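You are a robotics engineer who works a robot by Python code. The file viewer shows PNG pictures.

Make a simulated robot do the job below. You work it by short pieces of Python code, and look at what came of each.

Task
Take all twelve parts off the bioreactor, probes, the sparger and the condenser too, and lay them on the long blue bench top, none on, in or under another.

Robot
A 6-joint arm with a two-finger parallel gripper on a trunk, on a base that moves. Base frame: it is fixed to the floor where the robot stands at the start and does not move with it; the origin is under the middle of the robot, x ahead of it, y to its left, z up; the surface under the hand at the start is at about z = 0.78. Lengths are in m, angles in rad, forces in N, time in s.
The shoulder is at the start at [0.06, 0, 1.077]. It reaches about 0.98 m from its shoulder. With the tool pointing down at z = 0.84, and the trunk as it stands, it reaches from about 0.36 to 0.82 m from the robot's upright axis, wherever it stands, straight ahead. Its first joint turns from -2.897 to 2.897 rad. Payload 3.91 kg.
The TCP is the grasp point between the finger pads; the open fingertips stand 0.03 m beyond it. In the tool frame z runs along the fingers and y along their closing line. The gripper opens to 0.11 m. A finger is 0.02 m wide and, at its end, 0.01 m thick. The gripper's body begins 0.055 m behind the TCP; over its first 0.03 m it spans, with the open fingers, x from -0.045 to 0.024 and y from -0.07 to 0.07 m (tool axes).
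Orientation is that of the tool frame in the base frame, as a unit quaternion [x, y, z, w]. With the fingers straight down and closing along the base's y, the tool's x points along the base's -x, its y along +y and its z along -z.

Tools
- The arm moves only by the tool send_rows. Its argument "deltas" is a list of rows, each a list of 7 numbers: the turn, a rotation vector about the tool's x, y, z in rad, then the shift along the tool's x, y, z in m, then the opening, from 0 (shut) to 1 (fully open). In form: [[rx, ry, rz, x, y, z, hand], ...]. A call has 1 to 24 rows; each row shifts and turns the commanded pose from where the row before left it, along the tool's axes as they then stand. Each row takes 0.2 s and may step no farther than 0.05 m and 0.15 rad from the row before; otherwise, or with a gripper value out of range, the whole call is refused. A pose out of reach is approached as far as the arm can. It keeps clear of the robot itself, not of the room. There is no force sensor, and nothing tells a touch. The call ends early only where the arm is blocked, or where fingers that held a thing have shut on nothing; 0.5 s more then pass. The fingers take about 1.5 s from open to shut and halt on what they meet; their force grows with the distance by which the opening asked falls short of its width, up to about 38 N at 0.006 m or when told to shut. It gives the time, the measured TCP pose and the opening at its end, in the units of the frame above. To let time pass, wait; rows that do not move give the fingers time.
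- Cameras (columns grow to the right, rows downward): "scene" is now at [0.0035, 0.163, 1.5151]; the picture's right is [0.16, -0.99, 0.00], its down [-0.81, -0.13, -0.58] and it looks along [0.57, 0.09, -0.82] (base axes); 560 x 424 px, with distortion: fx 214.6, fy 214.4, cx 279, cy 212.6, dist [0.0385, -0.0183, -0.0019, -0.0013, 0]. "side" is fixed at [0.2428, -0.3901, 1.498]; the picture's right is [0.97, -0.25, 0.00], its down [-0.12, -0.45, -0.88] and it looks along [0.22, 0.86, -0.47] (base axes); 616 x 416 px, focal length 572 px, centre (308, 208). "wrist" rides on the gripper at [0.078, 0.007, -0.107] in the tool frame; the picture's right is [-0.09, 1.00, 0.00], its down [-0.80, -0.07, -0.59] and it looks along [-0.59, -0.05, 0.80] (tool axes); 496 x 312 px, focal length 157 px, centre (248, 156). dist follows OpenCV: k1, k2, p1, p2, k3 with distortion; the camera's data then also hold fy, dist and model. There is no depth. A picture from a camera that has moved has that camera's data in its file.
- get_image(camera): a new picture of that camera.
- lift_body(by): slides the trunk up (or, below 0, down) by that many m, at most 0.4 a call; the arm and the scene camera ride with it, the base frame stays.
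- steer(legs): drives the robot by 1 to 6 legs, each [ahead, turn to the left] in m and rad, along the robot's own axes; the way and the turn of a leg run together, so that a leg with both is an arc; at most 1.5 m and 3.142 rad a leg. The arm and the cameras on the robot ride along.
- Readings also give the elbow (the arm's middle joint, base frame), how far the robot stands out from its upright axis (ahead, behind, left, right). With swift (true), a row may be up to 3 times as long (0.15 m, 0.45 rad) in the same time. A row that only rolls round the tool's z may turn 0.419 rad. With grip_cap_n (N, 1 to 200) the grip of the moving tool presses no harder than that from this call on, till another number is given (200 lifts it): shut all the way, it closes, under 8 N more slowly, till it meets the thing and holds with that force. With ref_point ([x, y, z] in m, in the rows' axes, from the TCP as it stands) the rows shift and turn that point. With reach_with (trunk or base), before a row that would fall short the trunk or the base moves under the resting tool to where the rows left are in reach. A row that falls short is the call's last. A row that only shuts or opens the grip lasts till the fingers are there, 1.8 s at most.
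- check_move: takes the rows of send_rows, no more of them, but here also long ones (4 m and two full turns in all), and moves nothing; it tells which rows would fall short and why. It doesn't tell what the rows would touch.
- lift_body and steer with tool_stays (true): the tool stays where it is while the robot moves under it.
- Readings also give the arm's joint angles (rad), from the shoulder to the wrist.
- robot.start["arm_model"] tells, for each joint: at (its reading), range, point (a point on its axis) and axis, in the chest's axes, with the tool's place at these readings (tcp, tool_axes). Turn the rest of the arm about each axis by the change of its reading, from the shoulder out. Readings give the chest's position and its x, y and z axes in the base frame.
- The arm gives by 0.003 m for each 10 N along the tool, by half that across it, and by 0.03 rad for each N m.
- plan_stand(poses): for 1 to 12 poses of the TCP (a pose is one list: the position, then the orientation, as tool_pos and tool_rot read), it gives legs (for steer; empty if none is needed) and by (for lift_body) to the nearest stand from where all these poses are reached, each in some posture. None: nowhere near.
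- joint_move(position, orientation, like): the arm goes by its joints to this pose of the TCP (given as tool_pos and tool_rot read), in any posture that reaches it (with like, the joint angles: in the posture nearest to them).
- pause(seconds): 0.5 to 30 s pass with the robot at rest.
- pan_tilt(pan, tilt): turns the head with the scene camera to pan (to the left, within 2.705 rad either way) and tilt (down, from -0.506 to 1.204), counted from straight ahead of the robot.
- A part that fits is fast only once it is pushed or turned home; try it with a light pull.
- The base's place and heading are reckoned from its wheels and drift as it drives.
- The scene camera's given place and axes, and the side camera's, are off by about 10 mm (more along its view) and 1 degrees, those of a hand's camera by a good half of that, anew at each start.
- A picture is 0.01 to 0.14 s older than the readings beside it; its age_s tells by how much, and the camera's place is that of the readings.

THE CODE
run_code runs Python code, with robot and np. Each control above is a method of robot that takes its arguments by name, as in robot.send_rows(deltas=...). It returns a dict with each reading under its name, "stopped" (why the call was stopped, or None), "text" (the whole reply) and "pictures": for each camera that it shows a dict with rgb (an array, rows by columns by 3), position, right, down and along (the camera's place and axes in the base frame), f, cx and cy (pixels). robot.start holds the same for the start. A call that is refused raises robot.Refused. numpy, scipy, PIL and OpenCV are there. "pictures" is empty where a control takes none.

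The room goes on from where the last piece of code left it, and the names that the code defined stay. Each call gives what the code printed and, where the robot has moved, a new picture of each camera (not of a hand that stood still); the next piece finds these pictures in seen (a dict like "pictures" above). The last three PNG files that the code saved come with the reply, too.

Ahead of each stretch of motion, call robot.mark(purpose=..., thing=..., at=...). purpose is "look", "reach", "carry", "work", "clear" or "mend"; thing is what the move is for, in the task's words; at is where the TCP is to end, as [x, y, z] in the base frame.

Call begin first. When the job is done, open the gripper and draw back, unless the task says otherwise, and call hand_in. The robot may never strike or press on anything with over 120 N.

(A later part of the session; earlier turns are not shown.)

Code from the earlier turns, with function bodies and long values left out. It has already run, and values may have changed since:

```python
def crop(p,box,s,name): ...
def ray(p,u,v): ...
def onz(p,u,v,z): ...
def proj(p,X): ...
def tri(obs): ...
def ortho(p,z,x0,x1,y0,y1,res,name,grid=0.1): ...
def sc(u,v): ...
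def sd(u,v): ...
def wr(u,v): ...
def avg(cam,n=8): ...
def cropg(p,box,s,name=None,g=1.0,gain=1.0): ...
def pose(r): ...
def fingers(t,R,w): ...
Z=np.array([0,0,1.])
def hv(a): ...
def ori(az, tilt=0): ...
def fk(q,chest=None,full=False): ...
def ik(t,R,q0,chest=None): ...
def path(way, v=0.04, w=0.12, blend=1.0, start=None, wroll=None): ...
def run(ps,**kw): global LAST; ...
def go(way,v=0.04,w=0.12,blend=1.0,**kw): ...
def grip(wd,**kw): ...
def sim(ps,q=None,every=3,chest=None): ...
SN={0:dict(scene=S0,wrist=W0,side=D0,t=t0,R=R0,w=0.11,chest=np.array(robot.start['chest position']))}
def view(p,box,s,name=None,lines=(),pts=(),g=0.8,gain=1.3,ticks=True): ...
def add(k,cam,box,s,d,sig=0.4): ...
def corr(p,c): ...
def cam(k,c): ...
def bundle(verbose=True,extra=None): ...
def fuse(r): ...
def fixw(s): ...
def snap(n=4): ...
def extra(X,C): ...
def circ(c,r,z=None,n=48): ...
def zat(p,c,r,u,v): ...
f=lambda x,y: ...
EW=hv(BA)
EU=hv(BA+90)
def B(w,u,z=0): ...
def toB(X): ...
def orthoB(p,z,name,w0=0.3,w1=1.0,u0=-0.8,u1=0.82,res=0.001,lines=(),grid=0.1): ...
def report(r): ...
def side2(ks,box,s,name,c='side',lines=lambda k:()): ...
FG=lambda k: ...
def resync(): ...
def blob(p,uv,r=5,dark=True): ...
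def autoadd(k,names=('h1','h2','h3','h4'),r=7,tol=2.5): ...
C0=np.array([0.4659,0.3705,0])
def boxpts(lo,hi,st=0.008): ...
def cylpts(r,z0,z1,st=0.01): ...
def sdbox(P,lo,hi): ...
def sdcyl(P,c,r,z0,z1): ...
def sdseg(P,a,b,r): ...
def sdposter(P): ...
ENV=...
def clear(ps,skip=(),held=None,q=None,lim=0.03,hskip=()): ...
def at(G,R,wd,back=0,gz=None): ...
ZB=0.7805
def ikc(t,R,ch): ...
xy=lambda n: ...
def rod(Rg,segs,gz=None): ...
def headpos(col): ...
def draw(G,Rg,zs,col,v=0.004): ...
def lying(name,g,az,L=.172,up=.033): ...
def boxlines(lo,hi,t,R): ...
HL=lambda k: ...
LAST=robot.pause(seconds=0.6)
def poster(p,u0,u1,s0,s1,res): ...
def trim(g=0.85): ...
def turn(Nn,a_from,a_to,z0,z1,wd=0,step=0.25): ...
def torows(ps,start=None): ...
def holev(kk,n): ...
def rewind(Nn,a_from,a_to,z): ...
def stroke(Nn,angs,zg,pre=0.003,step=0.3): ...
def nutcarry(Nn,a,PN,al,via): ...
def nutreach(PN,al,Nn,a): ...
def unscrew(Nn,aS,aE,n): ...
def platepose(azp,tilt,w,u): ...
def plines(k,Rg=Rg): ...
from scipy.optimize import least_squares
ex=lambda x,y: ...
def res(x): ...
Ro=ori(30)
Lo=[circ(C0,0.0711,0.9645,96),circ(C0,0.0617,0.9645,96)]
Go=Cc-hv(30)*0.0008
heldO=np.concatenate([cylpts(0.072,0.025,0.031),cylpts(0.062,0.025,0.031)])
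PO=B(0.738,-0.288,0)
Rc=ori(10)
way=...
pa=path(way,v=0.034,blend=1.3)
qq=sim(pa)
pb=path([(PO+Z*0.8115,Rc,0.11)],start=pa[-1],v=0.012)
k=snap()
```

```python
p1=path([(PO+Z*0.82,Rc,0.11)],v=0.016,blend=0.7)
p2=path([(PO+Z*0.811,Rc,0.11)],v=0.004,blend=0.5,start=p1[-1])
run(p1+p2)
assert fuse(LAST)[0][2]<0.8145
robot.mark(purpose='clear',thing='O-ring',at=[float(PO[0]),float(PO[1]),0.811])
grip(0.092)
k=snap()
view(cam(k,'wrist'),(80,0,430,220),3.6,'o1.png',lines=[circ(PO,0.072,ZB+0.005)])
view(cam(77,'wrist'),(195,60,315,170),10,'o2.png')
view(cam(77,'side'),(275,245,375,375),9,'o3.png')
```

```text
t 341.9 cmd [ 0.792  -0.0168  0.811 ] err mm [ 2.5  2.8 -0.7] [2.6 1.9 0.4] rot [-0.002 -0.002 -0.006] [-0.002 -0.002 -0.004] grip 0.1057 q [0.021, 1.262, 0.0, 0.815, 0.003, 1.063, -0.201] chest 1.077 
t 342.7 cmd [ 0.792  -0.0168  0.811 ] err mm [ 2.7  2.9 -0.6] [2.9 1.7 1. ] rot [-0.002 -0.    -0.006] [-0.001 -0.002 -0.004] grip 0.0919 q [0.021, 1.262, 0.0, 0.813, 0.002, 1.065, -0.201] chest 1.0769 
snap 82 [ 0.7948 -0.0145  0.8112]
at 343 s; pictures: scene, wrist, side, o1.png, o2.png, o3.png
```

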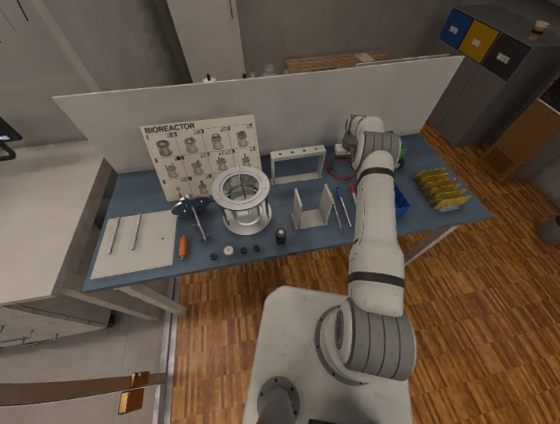

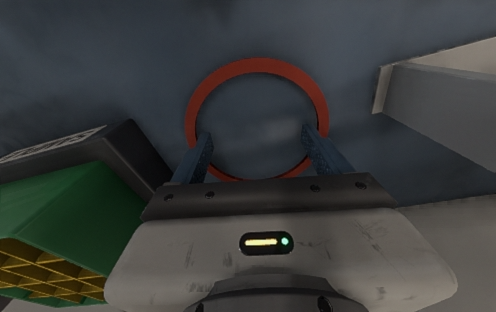

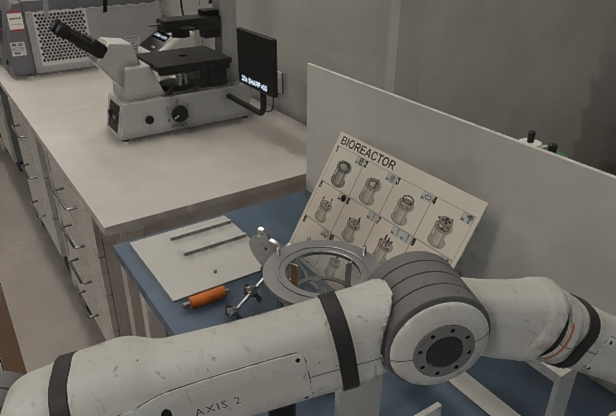

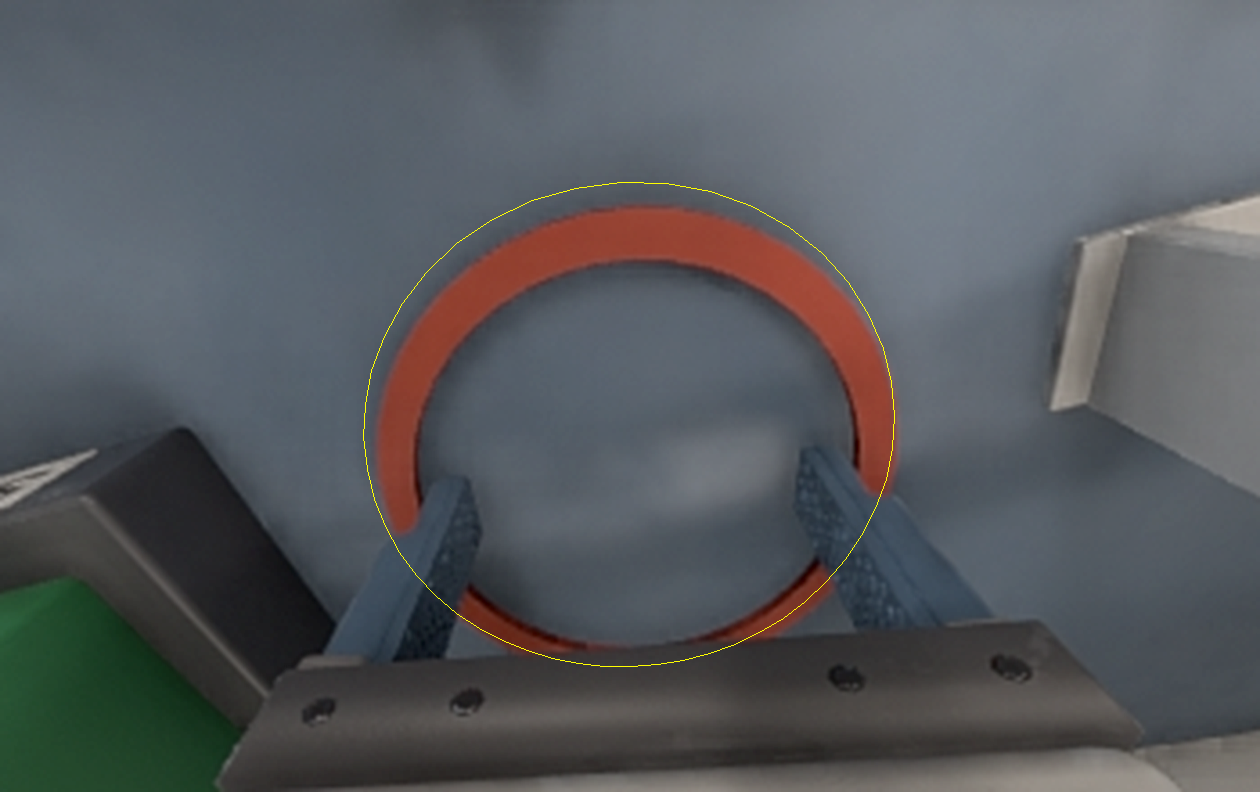

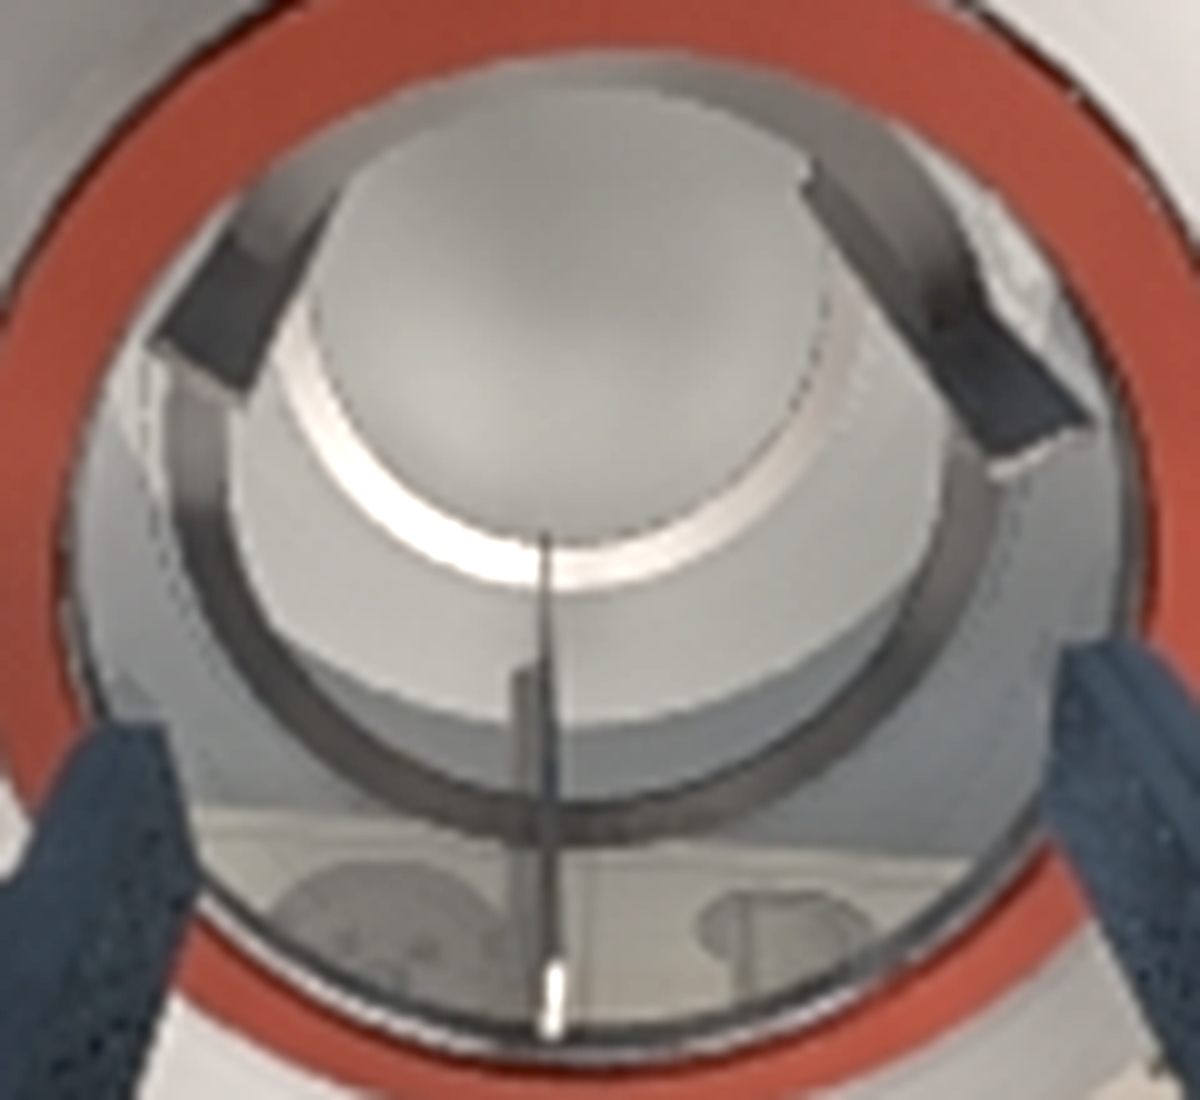

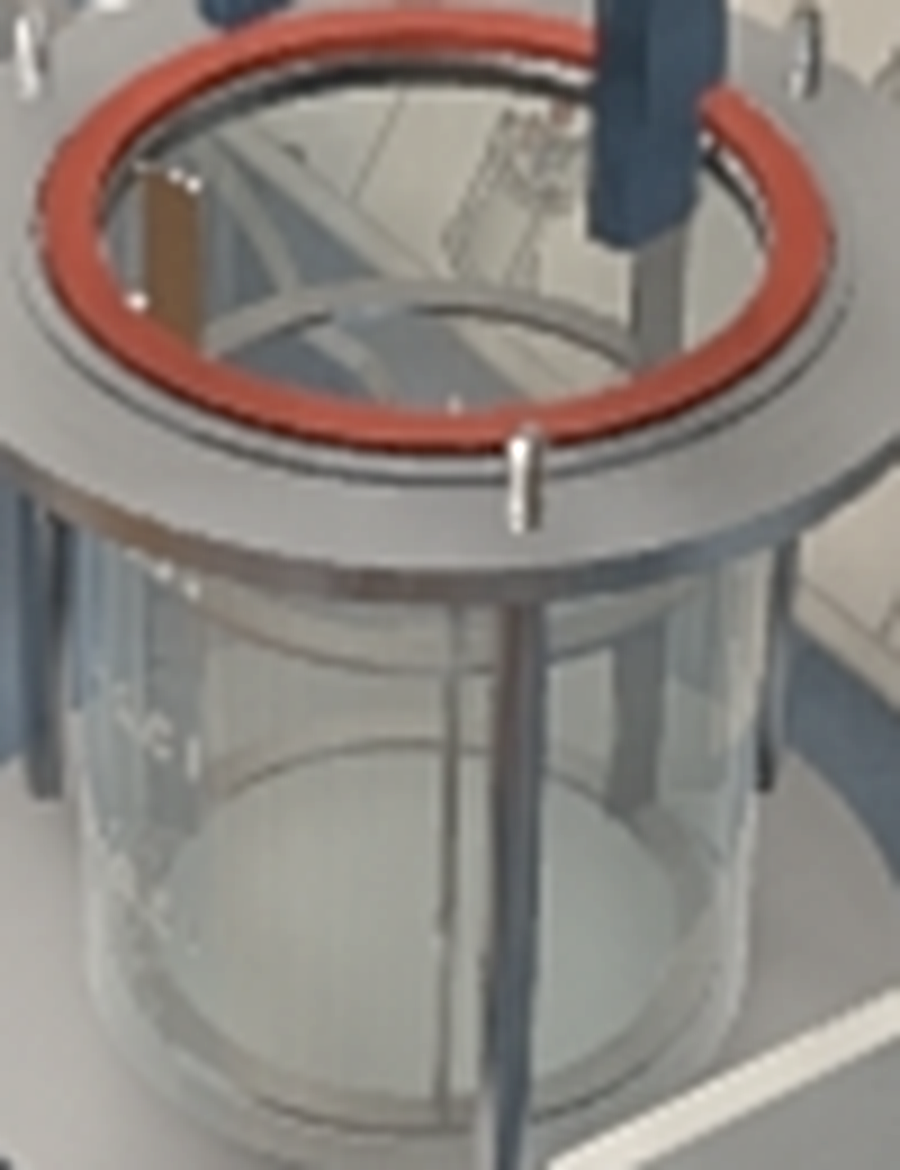

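```python
obs=[(77,'wrist',(195,60),10,[(2,1,1,152,352),(2,0,1,243,400),(1,1,1,1088,430),(1,0,1,995,470),(0,1,1,550,1035),(0,0,1,555,960),(0,0,0,545,533),(1,0,0,803,185)]),
(73,'side',(255,230),9,[(1,1,1,326,301),(1,0,1,380,318),(0,1,1,870,283),(0,0,1,822,305),(2,0,1,636,540)]),
(71,'wrist',(255,30),14,[(1,0,1,472,385),(1,1,1,603,415)])]
def resb(x):
    out=[]
    for kk,c,o,s,L_ in obs:
        p=cam(kk,c)
        for j,io,it,u,v in L_:
            X=np.array([x[0],x[1],0])+hv(x[2]+120*j)*x[3+io]+Z*x[5+it]
            out+=list(np.ravel(proj(p,X))-[o[0]+u/s,o[1]+v/s])
    return np.array(out)
sb=least_squares(resb,[C0[0],C0[1],25,.044,.056,.8,.945],x_scale=[1e-3,1e-3,1,1e-3,1e-3,1e-3,1e-3]); print(np.round(sb.x,4),np.sqrt(np.mean(sb.fun**2)))
Cb=np.array([sb.x[0],sb.x[1],0]); ab=sb.x[2]
def baff(C,a0,dz=0):
    r1,r2,z0,z1=sb.x[3:7]
    return [np.array([C+hv(a0+120*j)*r+Z*(z+dz) for r,z in ((r1,z0),(r1,z1),(r2,z1),(r2,z0),(r1,z0))]) for j in range(3)]+[circ(C,r2,z+dz,72) for z in (z0,z0+0.008,0.905,0.913)]
view(cam(77,'wrist'),(195,60,315,170),10,'o2.png',lines=baff(Cb,ab))
view(cam(77,'side'),(275,245,375,375),9,'o3.png',lines=baff(Cb,ab))
```

```text
[ 0.4654  0.3699 20.1192  0.048   0.059   0.7996  0.9576] 0.4302952728115408
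at 343 s; pictures: o2.png, o3.png
```

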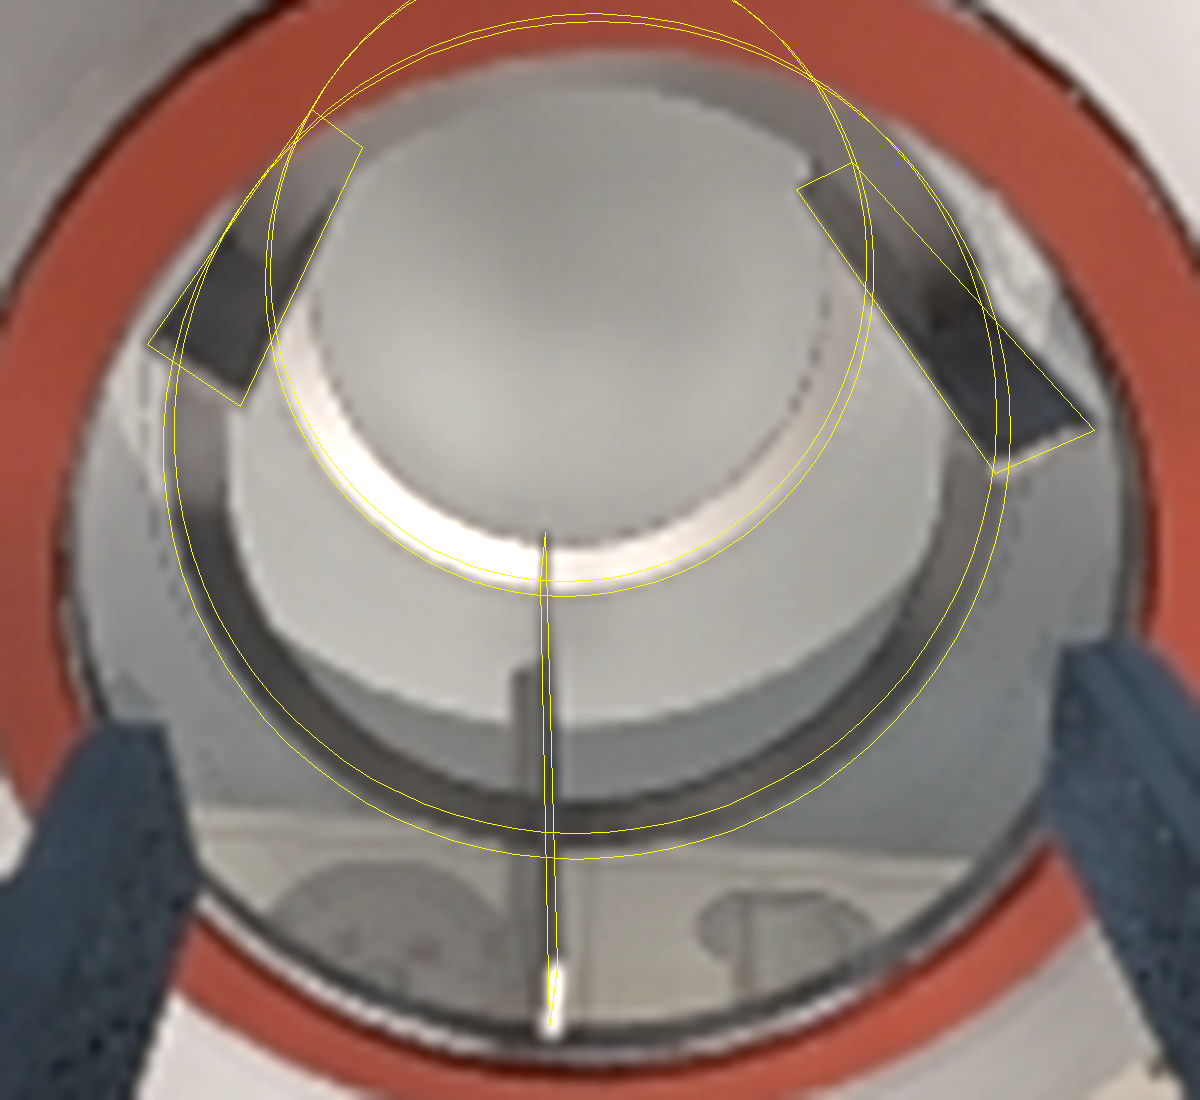

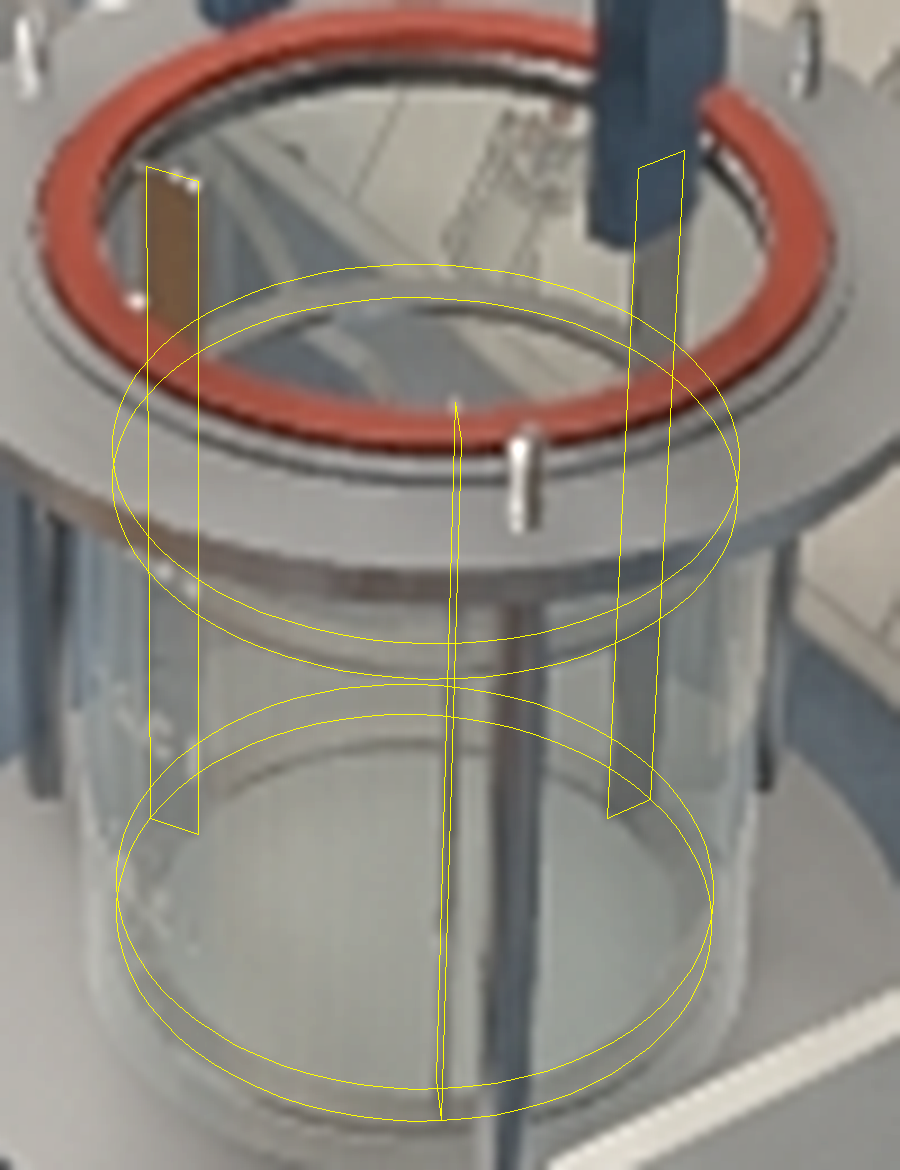

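```python
POa=np.array([0.7948,-0.0145,0])
ENV['oring']=lambda P: np.hypot(np.maximum(np.abs(np.hypot(P[:,0]-POa[0],P[:,1]-POa[1])-0.067)-0.005,0),np.maximum(P[:,2]-ZB-0.005,0))
Rb=ori(20.1+0.0); Gb=Cb+hv(20.1)*0.046
way=[(PO+Z*0.87,Rc,0.08),(B(0.725,-0.28,0.98),ori(11),0.06),(B(0.68,-0.19,1.035),ori(13),0.045),(Gb-EU*0.03+Z*1.038,Rb,0.018),(Gb+Z*1.022,Rb,0.016),(Gb+Z*0.998,Rb,0.016)]
pa=path(way,v=0.04,blend=1.1)
clear(pa,lim=0.04); sim(pa,every=5); print(len(pa))
robot.mark(purpose='reach',thing='baffle',at=[float(Gb[0]),float(Gb[1]),0.972])
run(pa,grip_cap_n=200)
k=snap()
view(cam(k,'wrist'),(200,80,310,180),10,'o2.png',lines=baff(Cb,ab)[:1]+FG(k))
view(cam(k,'side'),(280,210,390,310),9,'o3.png',lines=baff(Cb,ab)[:1]+FG(k))
```

```text
clearances: fing-oring 6mm@0, fing-flange 6mm@19, fing-stand 8mm@19, fing-bench 10mm@0, fing-studs 28mm@19
0 [ 0.792 -0.017  0.82 ] [ 0.02  1.24  0.    0.84  0.    1.06 -0.2 ] dq 0.03 
5 [0.762 0.001 0.989] [ 0.    0.92  0.    1.01  0.    1.21 -0.2 ] dq 0.08 
10 [0.65  0.143 1.036] [-0.24  0.62  0.    1.44  0.    1.08 -0.03] dq 0.06 
15 [0.548 0.31  1.038] [-0.56  0.54  0.    1.56  0.    1.03  0.23] dq 0.07 
19 [0.509 0.386 0.998] [-0.71  0.62  0.    1.55  0.    0.97  0.36] dq 0.02 
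20
t 347.2 cmd [0.5086 0.3857 0.998 ] err mm [-0.2  2.8 -1. ] [-0.4  2.2 -0.3] rot [ 0.002  0.002 -0.003] [ 0.002 -0.    -0.004] grip 0.0159 q [-0.714, 0.627, 0.0, 1.539, -0.002, 0.976, 0.36] chest 1.0769 
snap 83 [0.5083 0.3882 0.9973]
at 347 s; pictures: scene, wrist, side, o2.png, o3.png
```

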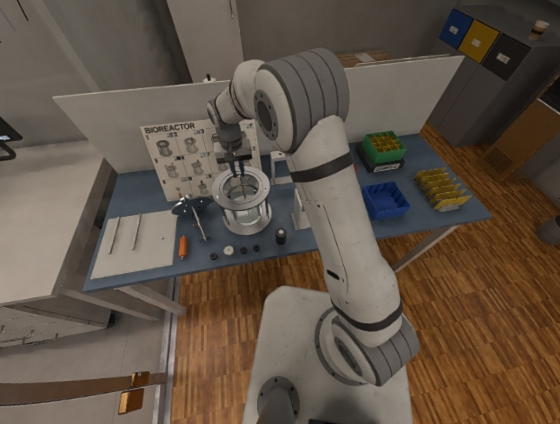

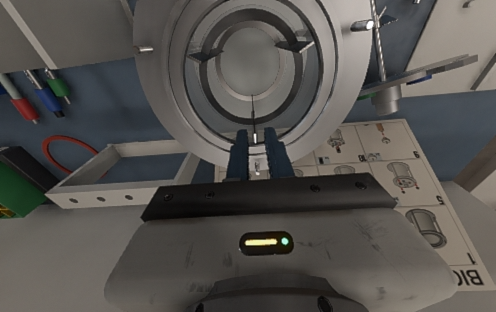

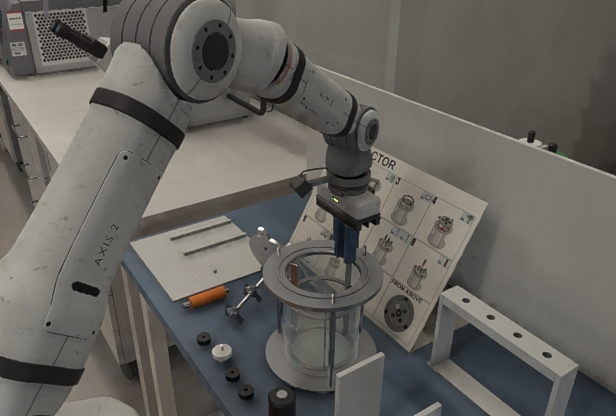

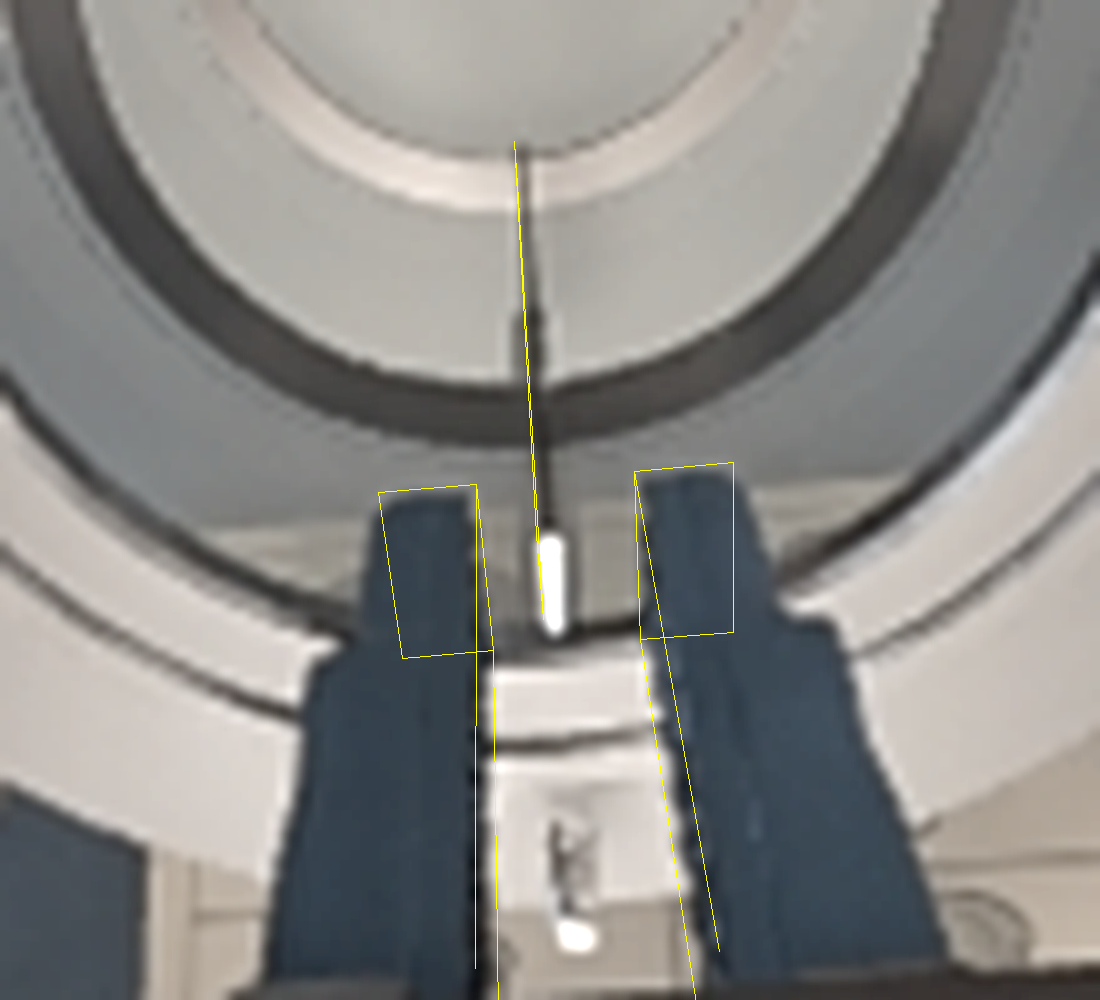

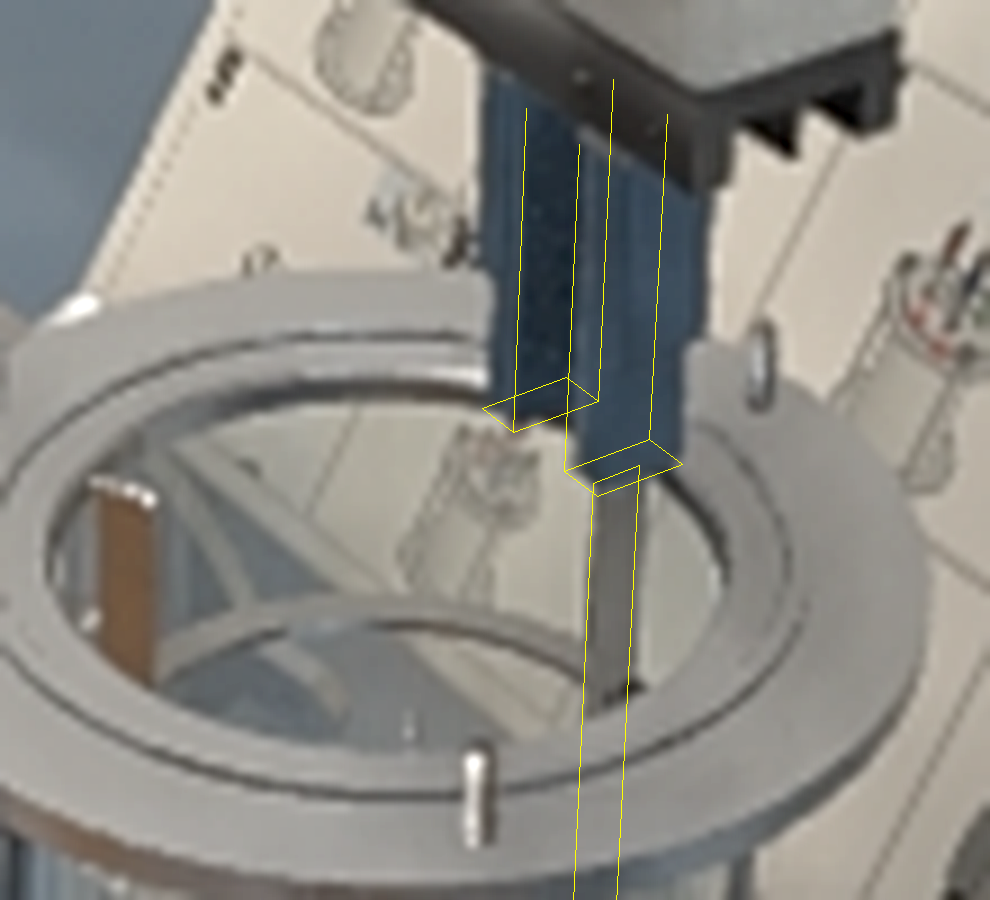

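```python
p=cam(83,'wrist'); t,R=SN[83]['t'],SN[83]['R']
for u,v in ((549,533),(555,634)): print((onz(p,200+u/10,80+v/10,0.9576)-t)@R)
print('wall',(onz(p,200+560/10,80+657/10,0.960)-t)@R)
Gb2=Gb-EU*0.0007+EW*0.0003
go([(Gb2+Z*0.9725,Rb,0.016)],v=0.008,blend=0.7)
grip(0)
k=snap(); kb=k
view(cam(k,'wrist'),(170,20,340,180),7,'o2.png',lines=baff(Cb,ab)[:3])
view(cam(k,'side'),(280,210,390,310),9,'o3.png')
```

```text
[-0.0014 -0.001   0.0397]
[-0.0145 -0.0012  0.0397]
wall [-0.0161 -0.0008  0.0373]
t 348.5 cmd [0.5091 0.3852 0.9725] err mm [ 1.4  1.  -1.8] [0.5 0.8 0. ] rot [ 0.002  0.002 -0.003] [ 0.001 -0.001 -0.002] grip 0.0159 q [-0.71, 0.658, 0.0, 1.56, -0.002, 0.923, 0.358] chest 1.0769 
t 349.3 cmd [0.5091 0.3852 0.9725] err mm [ 1.5  1.2 -2. ] [0.5 0.8 0. ] rot [ 0.002  0.002 -0.003] [ 0.001 -0.001 -0.002] grip 0.001 q [-0.71, 0.658, 0.0, 1.56, -0.002, 0.923, 0.358] chest 1.0769 
snap 84 [0.5101 0.3862 0.9715]
at 349 s; pictures: scene, wrist, side, o2.png, o3.png
```

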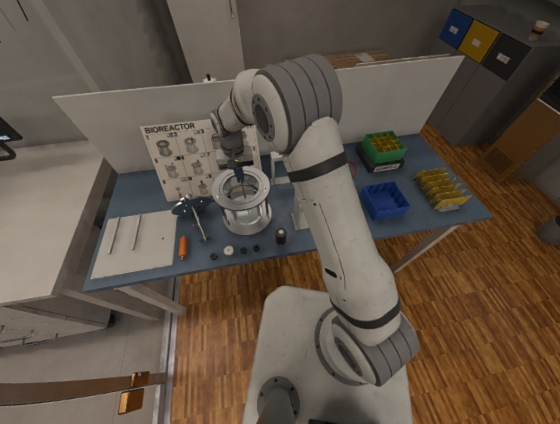

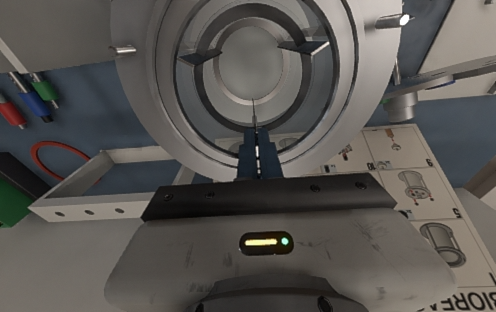

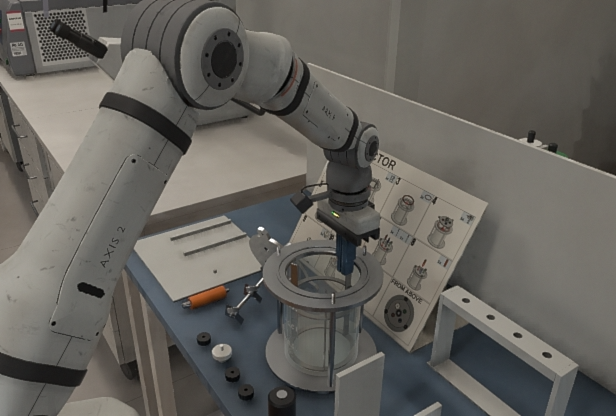

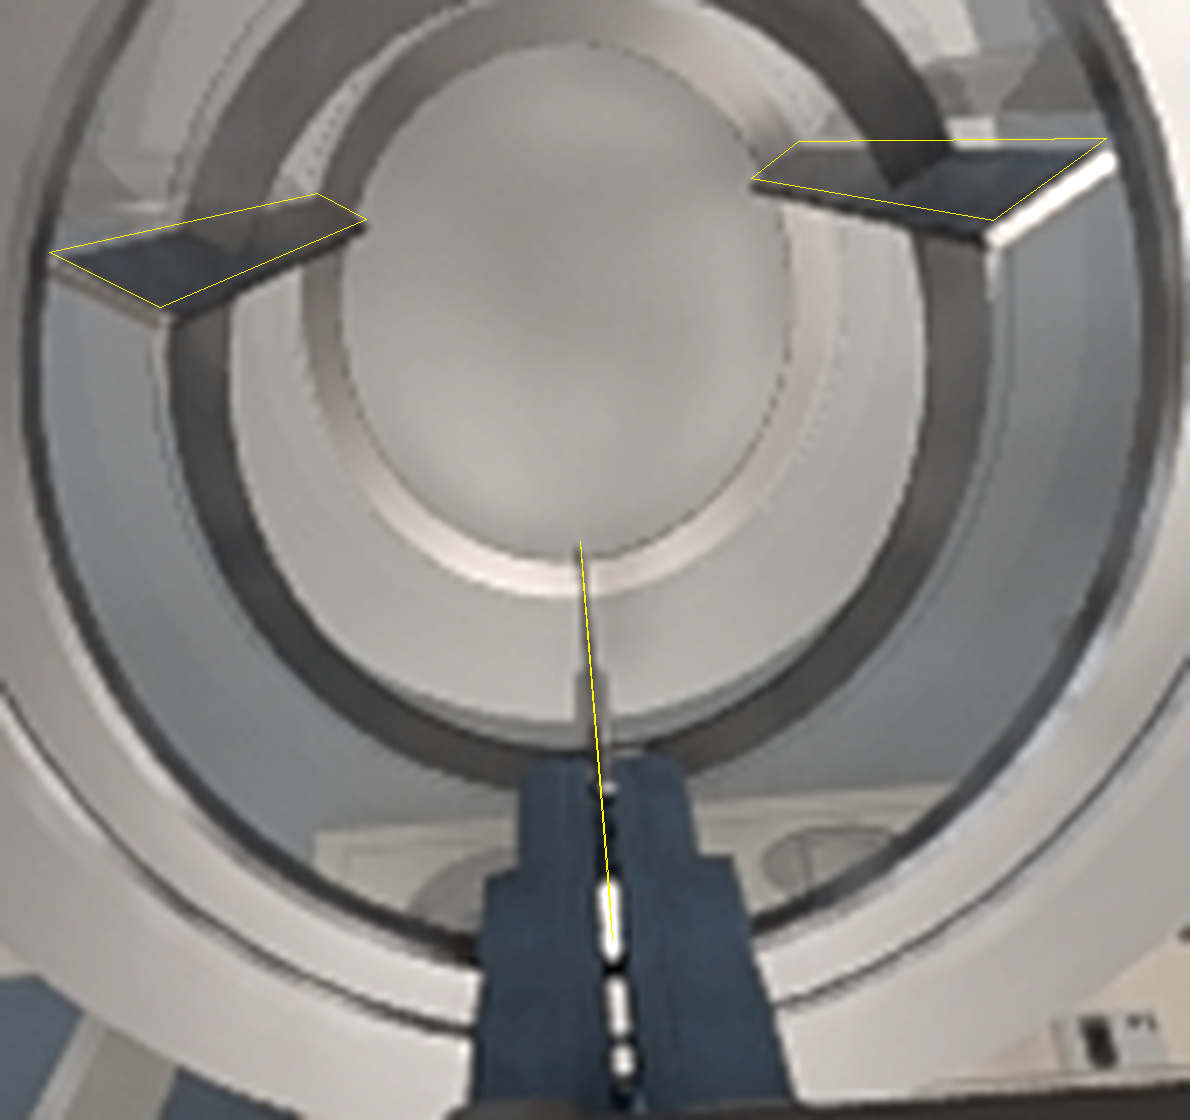

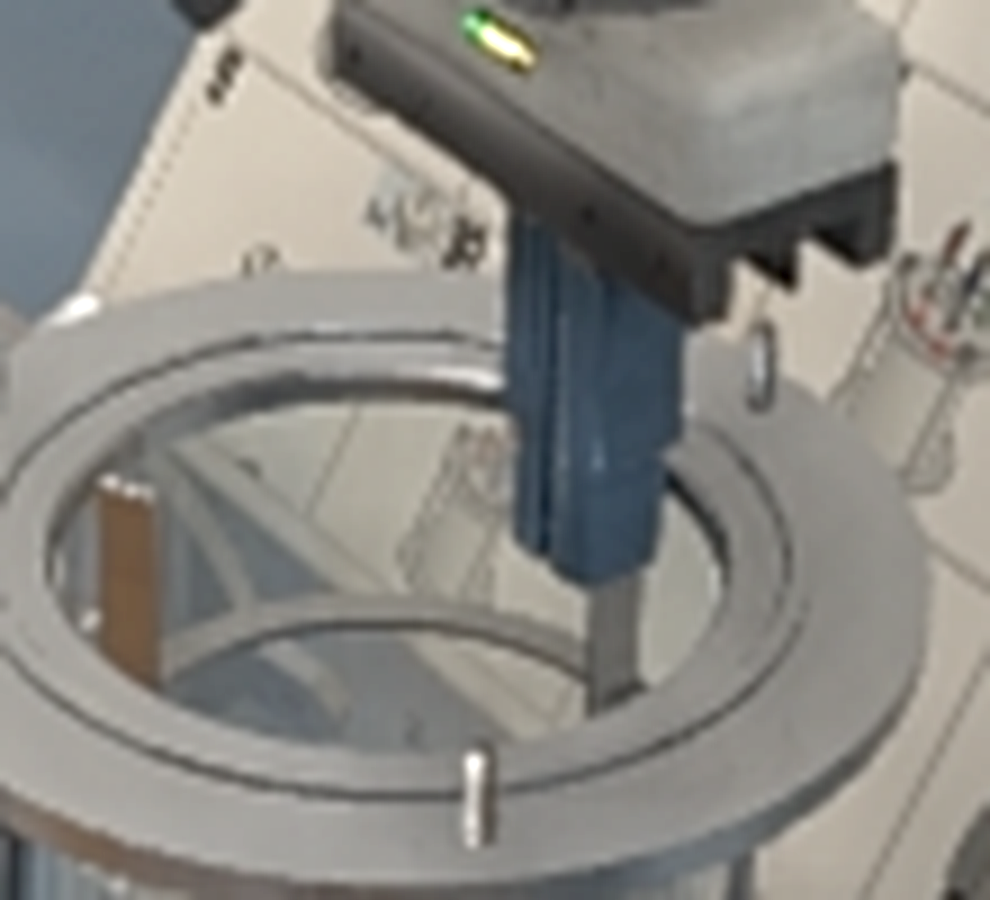

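```python
robot.mark(purpose='work',thing='baffle',at=[float(Gb2[0]),float(Gb2[1]),1.16])
go([(Gb2+Z*0.985,Rb,0)],v=0.0025,blend=0.7)
k=snap()
def blines(k):
    t,R=SN[k]['t'],SN[k]['R']; t0,R0=SN[kb]['t'],SN[kb]['R']
    return [((l-t0)@R0)@R.T+t for l in baff(Cb,ab)]
view(cam(k,'wrist'),(170,20,340,180),7,'o2.png',lines=blines(k)[:3])
view(cam(k,'side'),(270,210,390,380),6,'o3.png')
```

```text
t 350.9 cmd [0.5091 0.3852 0.985 ] err mm [-0.3  0.2 -1. ] [ 0.3 -0.  -0.8] rot [ 0.002  0.    -0.003] [ 0.001 -0.002 -0.003] grip 0.0009 q [-0.709, 0.641, 0.0, 1.555, -0.002, 0.944, 0.356] chest 1.0769 
snap 85 [0.5091 0.3853 0.9841]
at 351 s; pictures: scene, wrist, side, o2.png, o3.png
```

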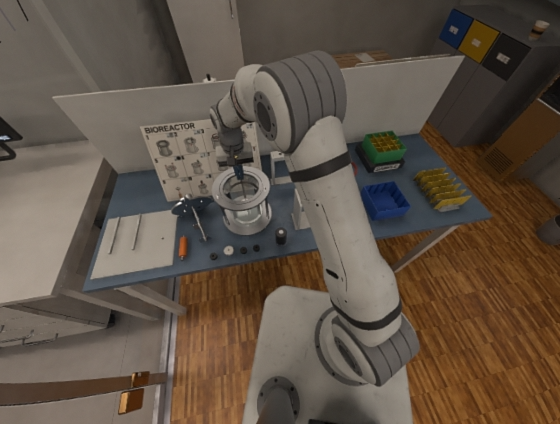

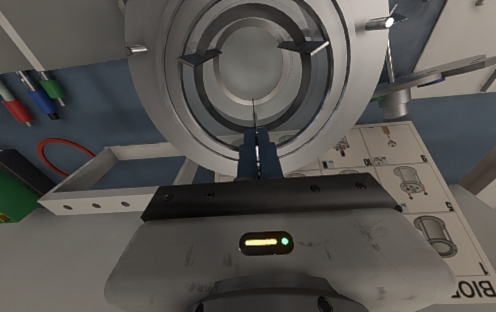

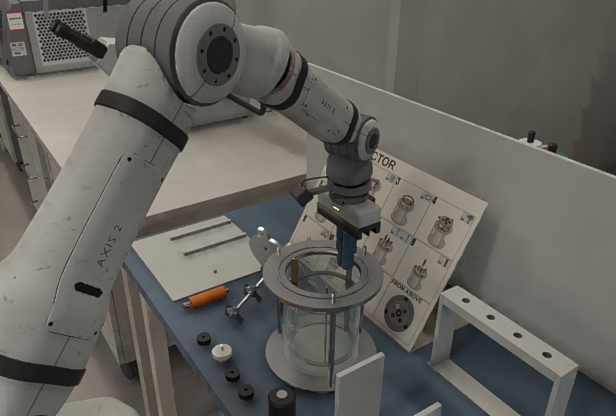

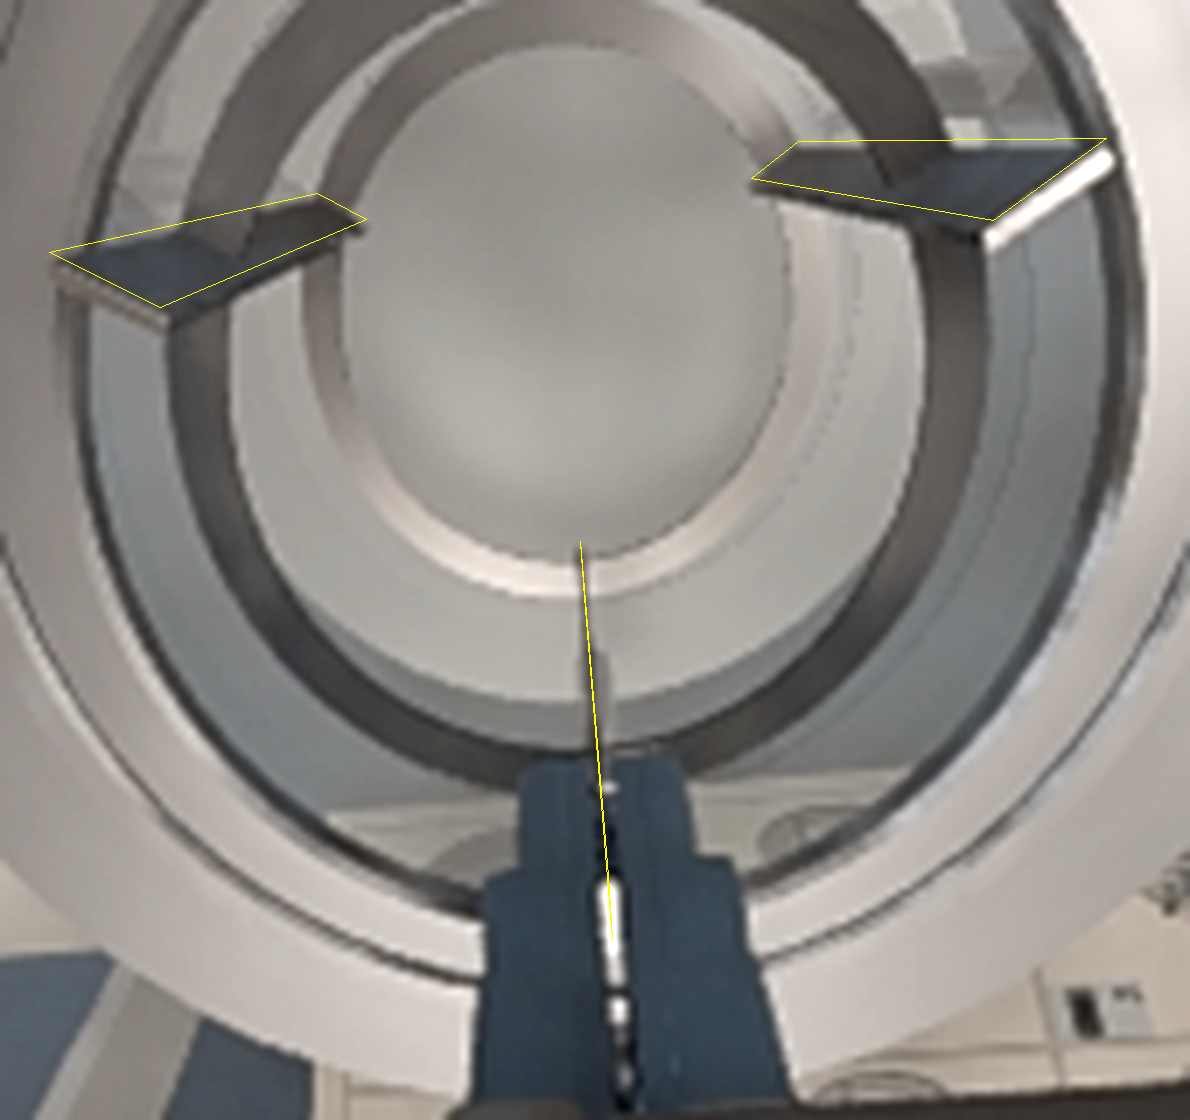

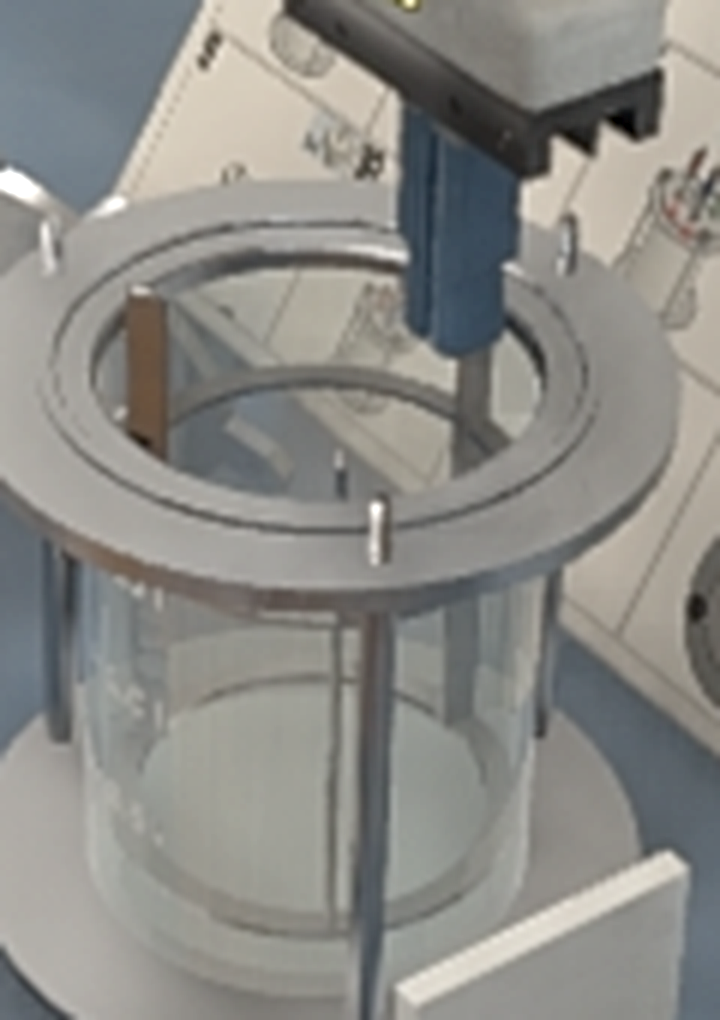

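```python
go([(Gb2+Z*1.085,Rb,0)],v=0.007,blend=1.5)
k=snap()
view(cam(k,'wrist'),(170,0,340,180),6,'o2.png',lines=blines(k)[:3])
view(cam(k,'side'),(260,180,390,380),5,'o3.png')
```

```text
t 354.8 cmd [0.5091 0.3852 1.085 ] err mm [-0.6  0.3 -0.5] [ 0.  -0.4 -0.5] rot [ 0.002  0.    -0.003] [ 0.002 -0.001 -0.003] grip 0.0009 q [-0.709, 0.536, 0.0, 1.443, -0.002, 1.162, 0.356] chest 1.0769 
snap 86 [0.5088 0.3851 1.0845]
at 355 s; pictures: scene, wrist, side, o2.png, o3.png
```

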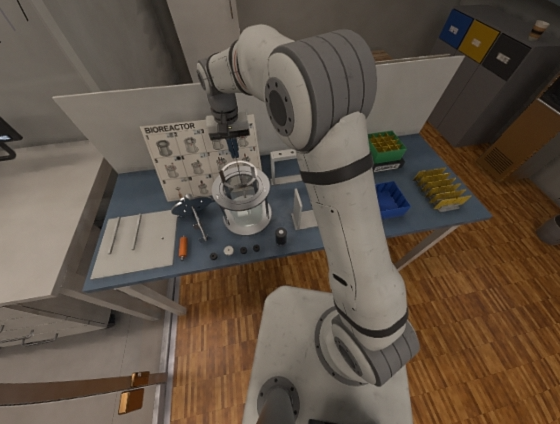

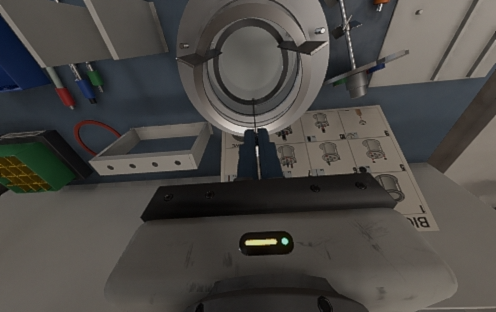

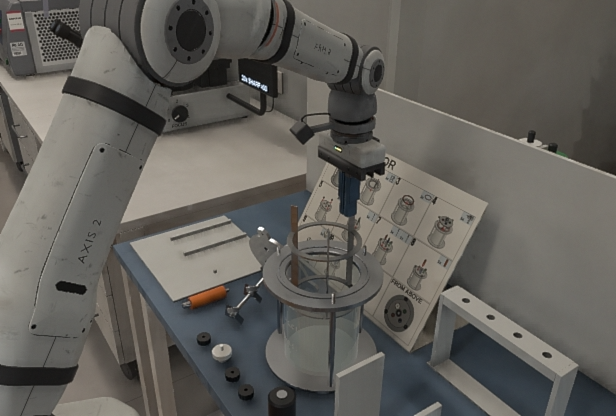

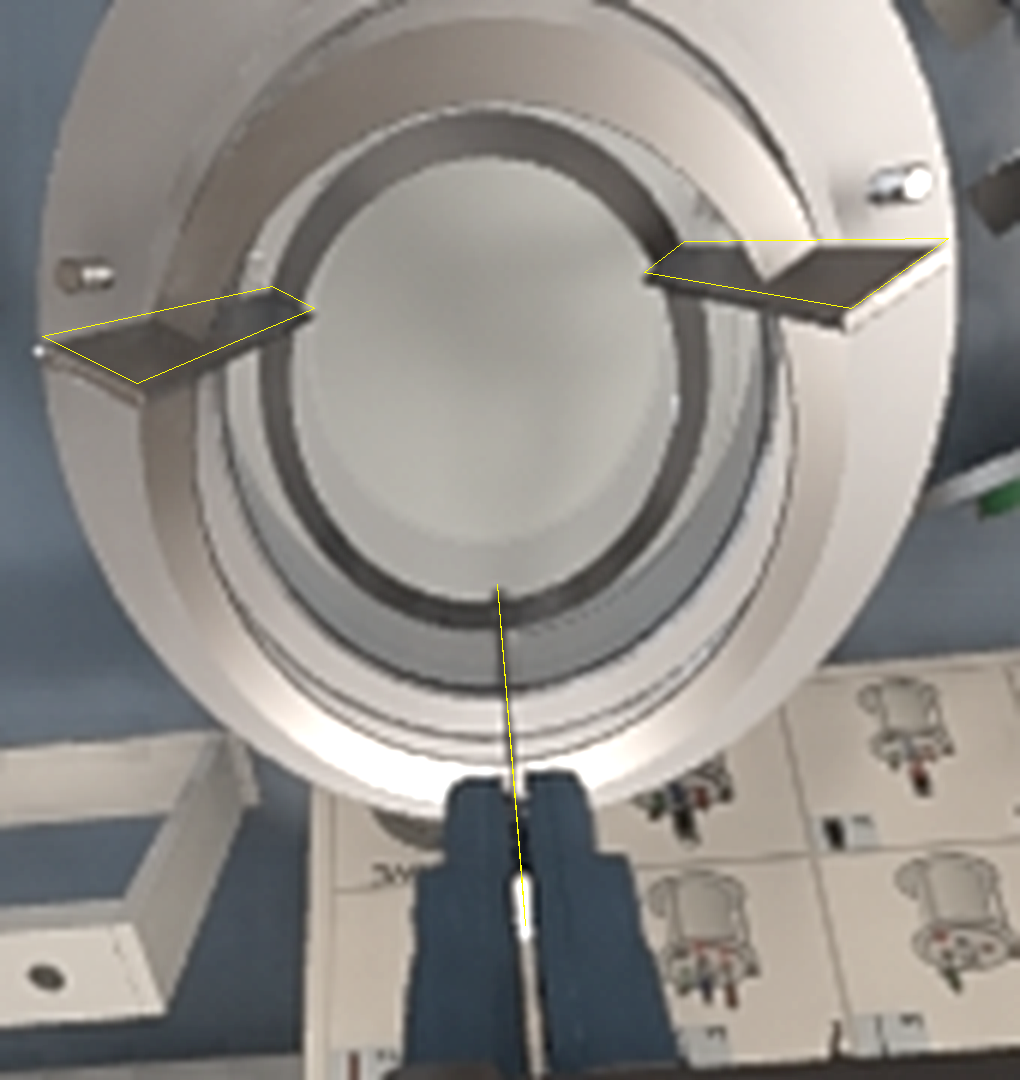

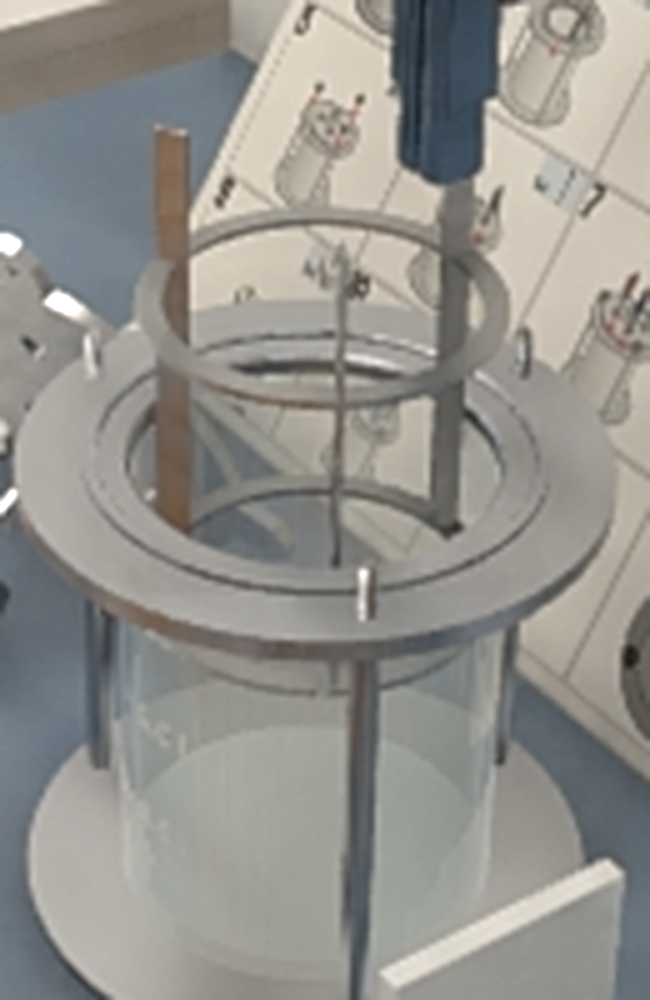

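```python
t0,R0=SN[kb]['t'],SN[kb]['R']
heldB=((cylpts(0.0595,0.796,0.958)+Cb+EW*0.001)-t0)@R0
PB=B(0.62,-0.035,0); TB=PB+EW*0.046
p1=path([(Gb2+Z*1.145,Rb,0)],v=0.007,blend=0.8)[:-1]
p2=path([(Gb2+Z*1.183,Rb,0),(Gb2*0.8+TB*0.2+Z*1.19,Rb,0),(TB+EU*0.02+Z*1.178,Rb,0),(TB+Z*1.14,Rb,0),(TB+Z*1.0,Rb,0)],v=0.022,blend=1.2,start=p1[-1])
clear(p2[2:],held=heldB,lim=0.04); sim(p1+p2,every=6); print(len(p1),len(p2))
print(robot.check_move(deltas=torows((p1+p2)[::2]))['text'])
```

```text
clearances: held-rack 24mm@14, held-cradleL 29mm@19, held-studs 30mm@0, held-flange 39mm@0, fing-rack 39mm@20
0 [0.509 0.385 1.087] [-0.71  0.53  0.    1.44  0.    1.17  0.36] dq 0.00 
6 [0.509 0.385 1.125] [-0.71  0.51  0.    1.38  0.    1.25  0.36] dq 0.02 
12 [0.512 0.381 1.176] [-0.7   0.48  0.    1.28  0.    1.38  0.35] dq 0.04 
18 [0.58  0.284 1.184] [-0.5   0.49  0.    1.25  0.    1.41  0.15] dq 0.04 
24 [0.636 0.199 1.142] [-0.33  0.55  0.    1.26  0.    1.33 -0.02] dq 0.05 
30 [0.637 0.196 1.018] [-0.33  0.64  0.    1.45  0.    1.05 -0.03] dq 0.04 
32 [0.637 0.196 1.   ] [-0.33  0.66  0.    1.47  0.    1.01 -0.03] dq 0.01 
10 23
every row is in reach
at 355 s; pictures: scene, wrist, side
```

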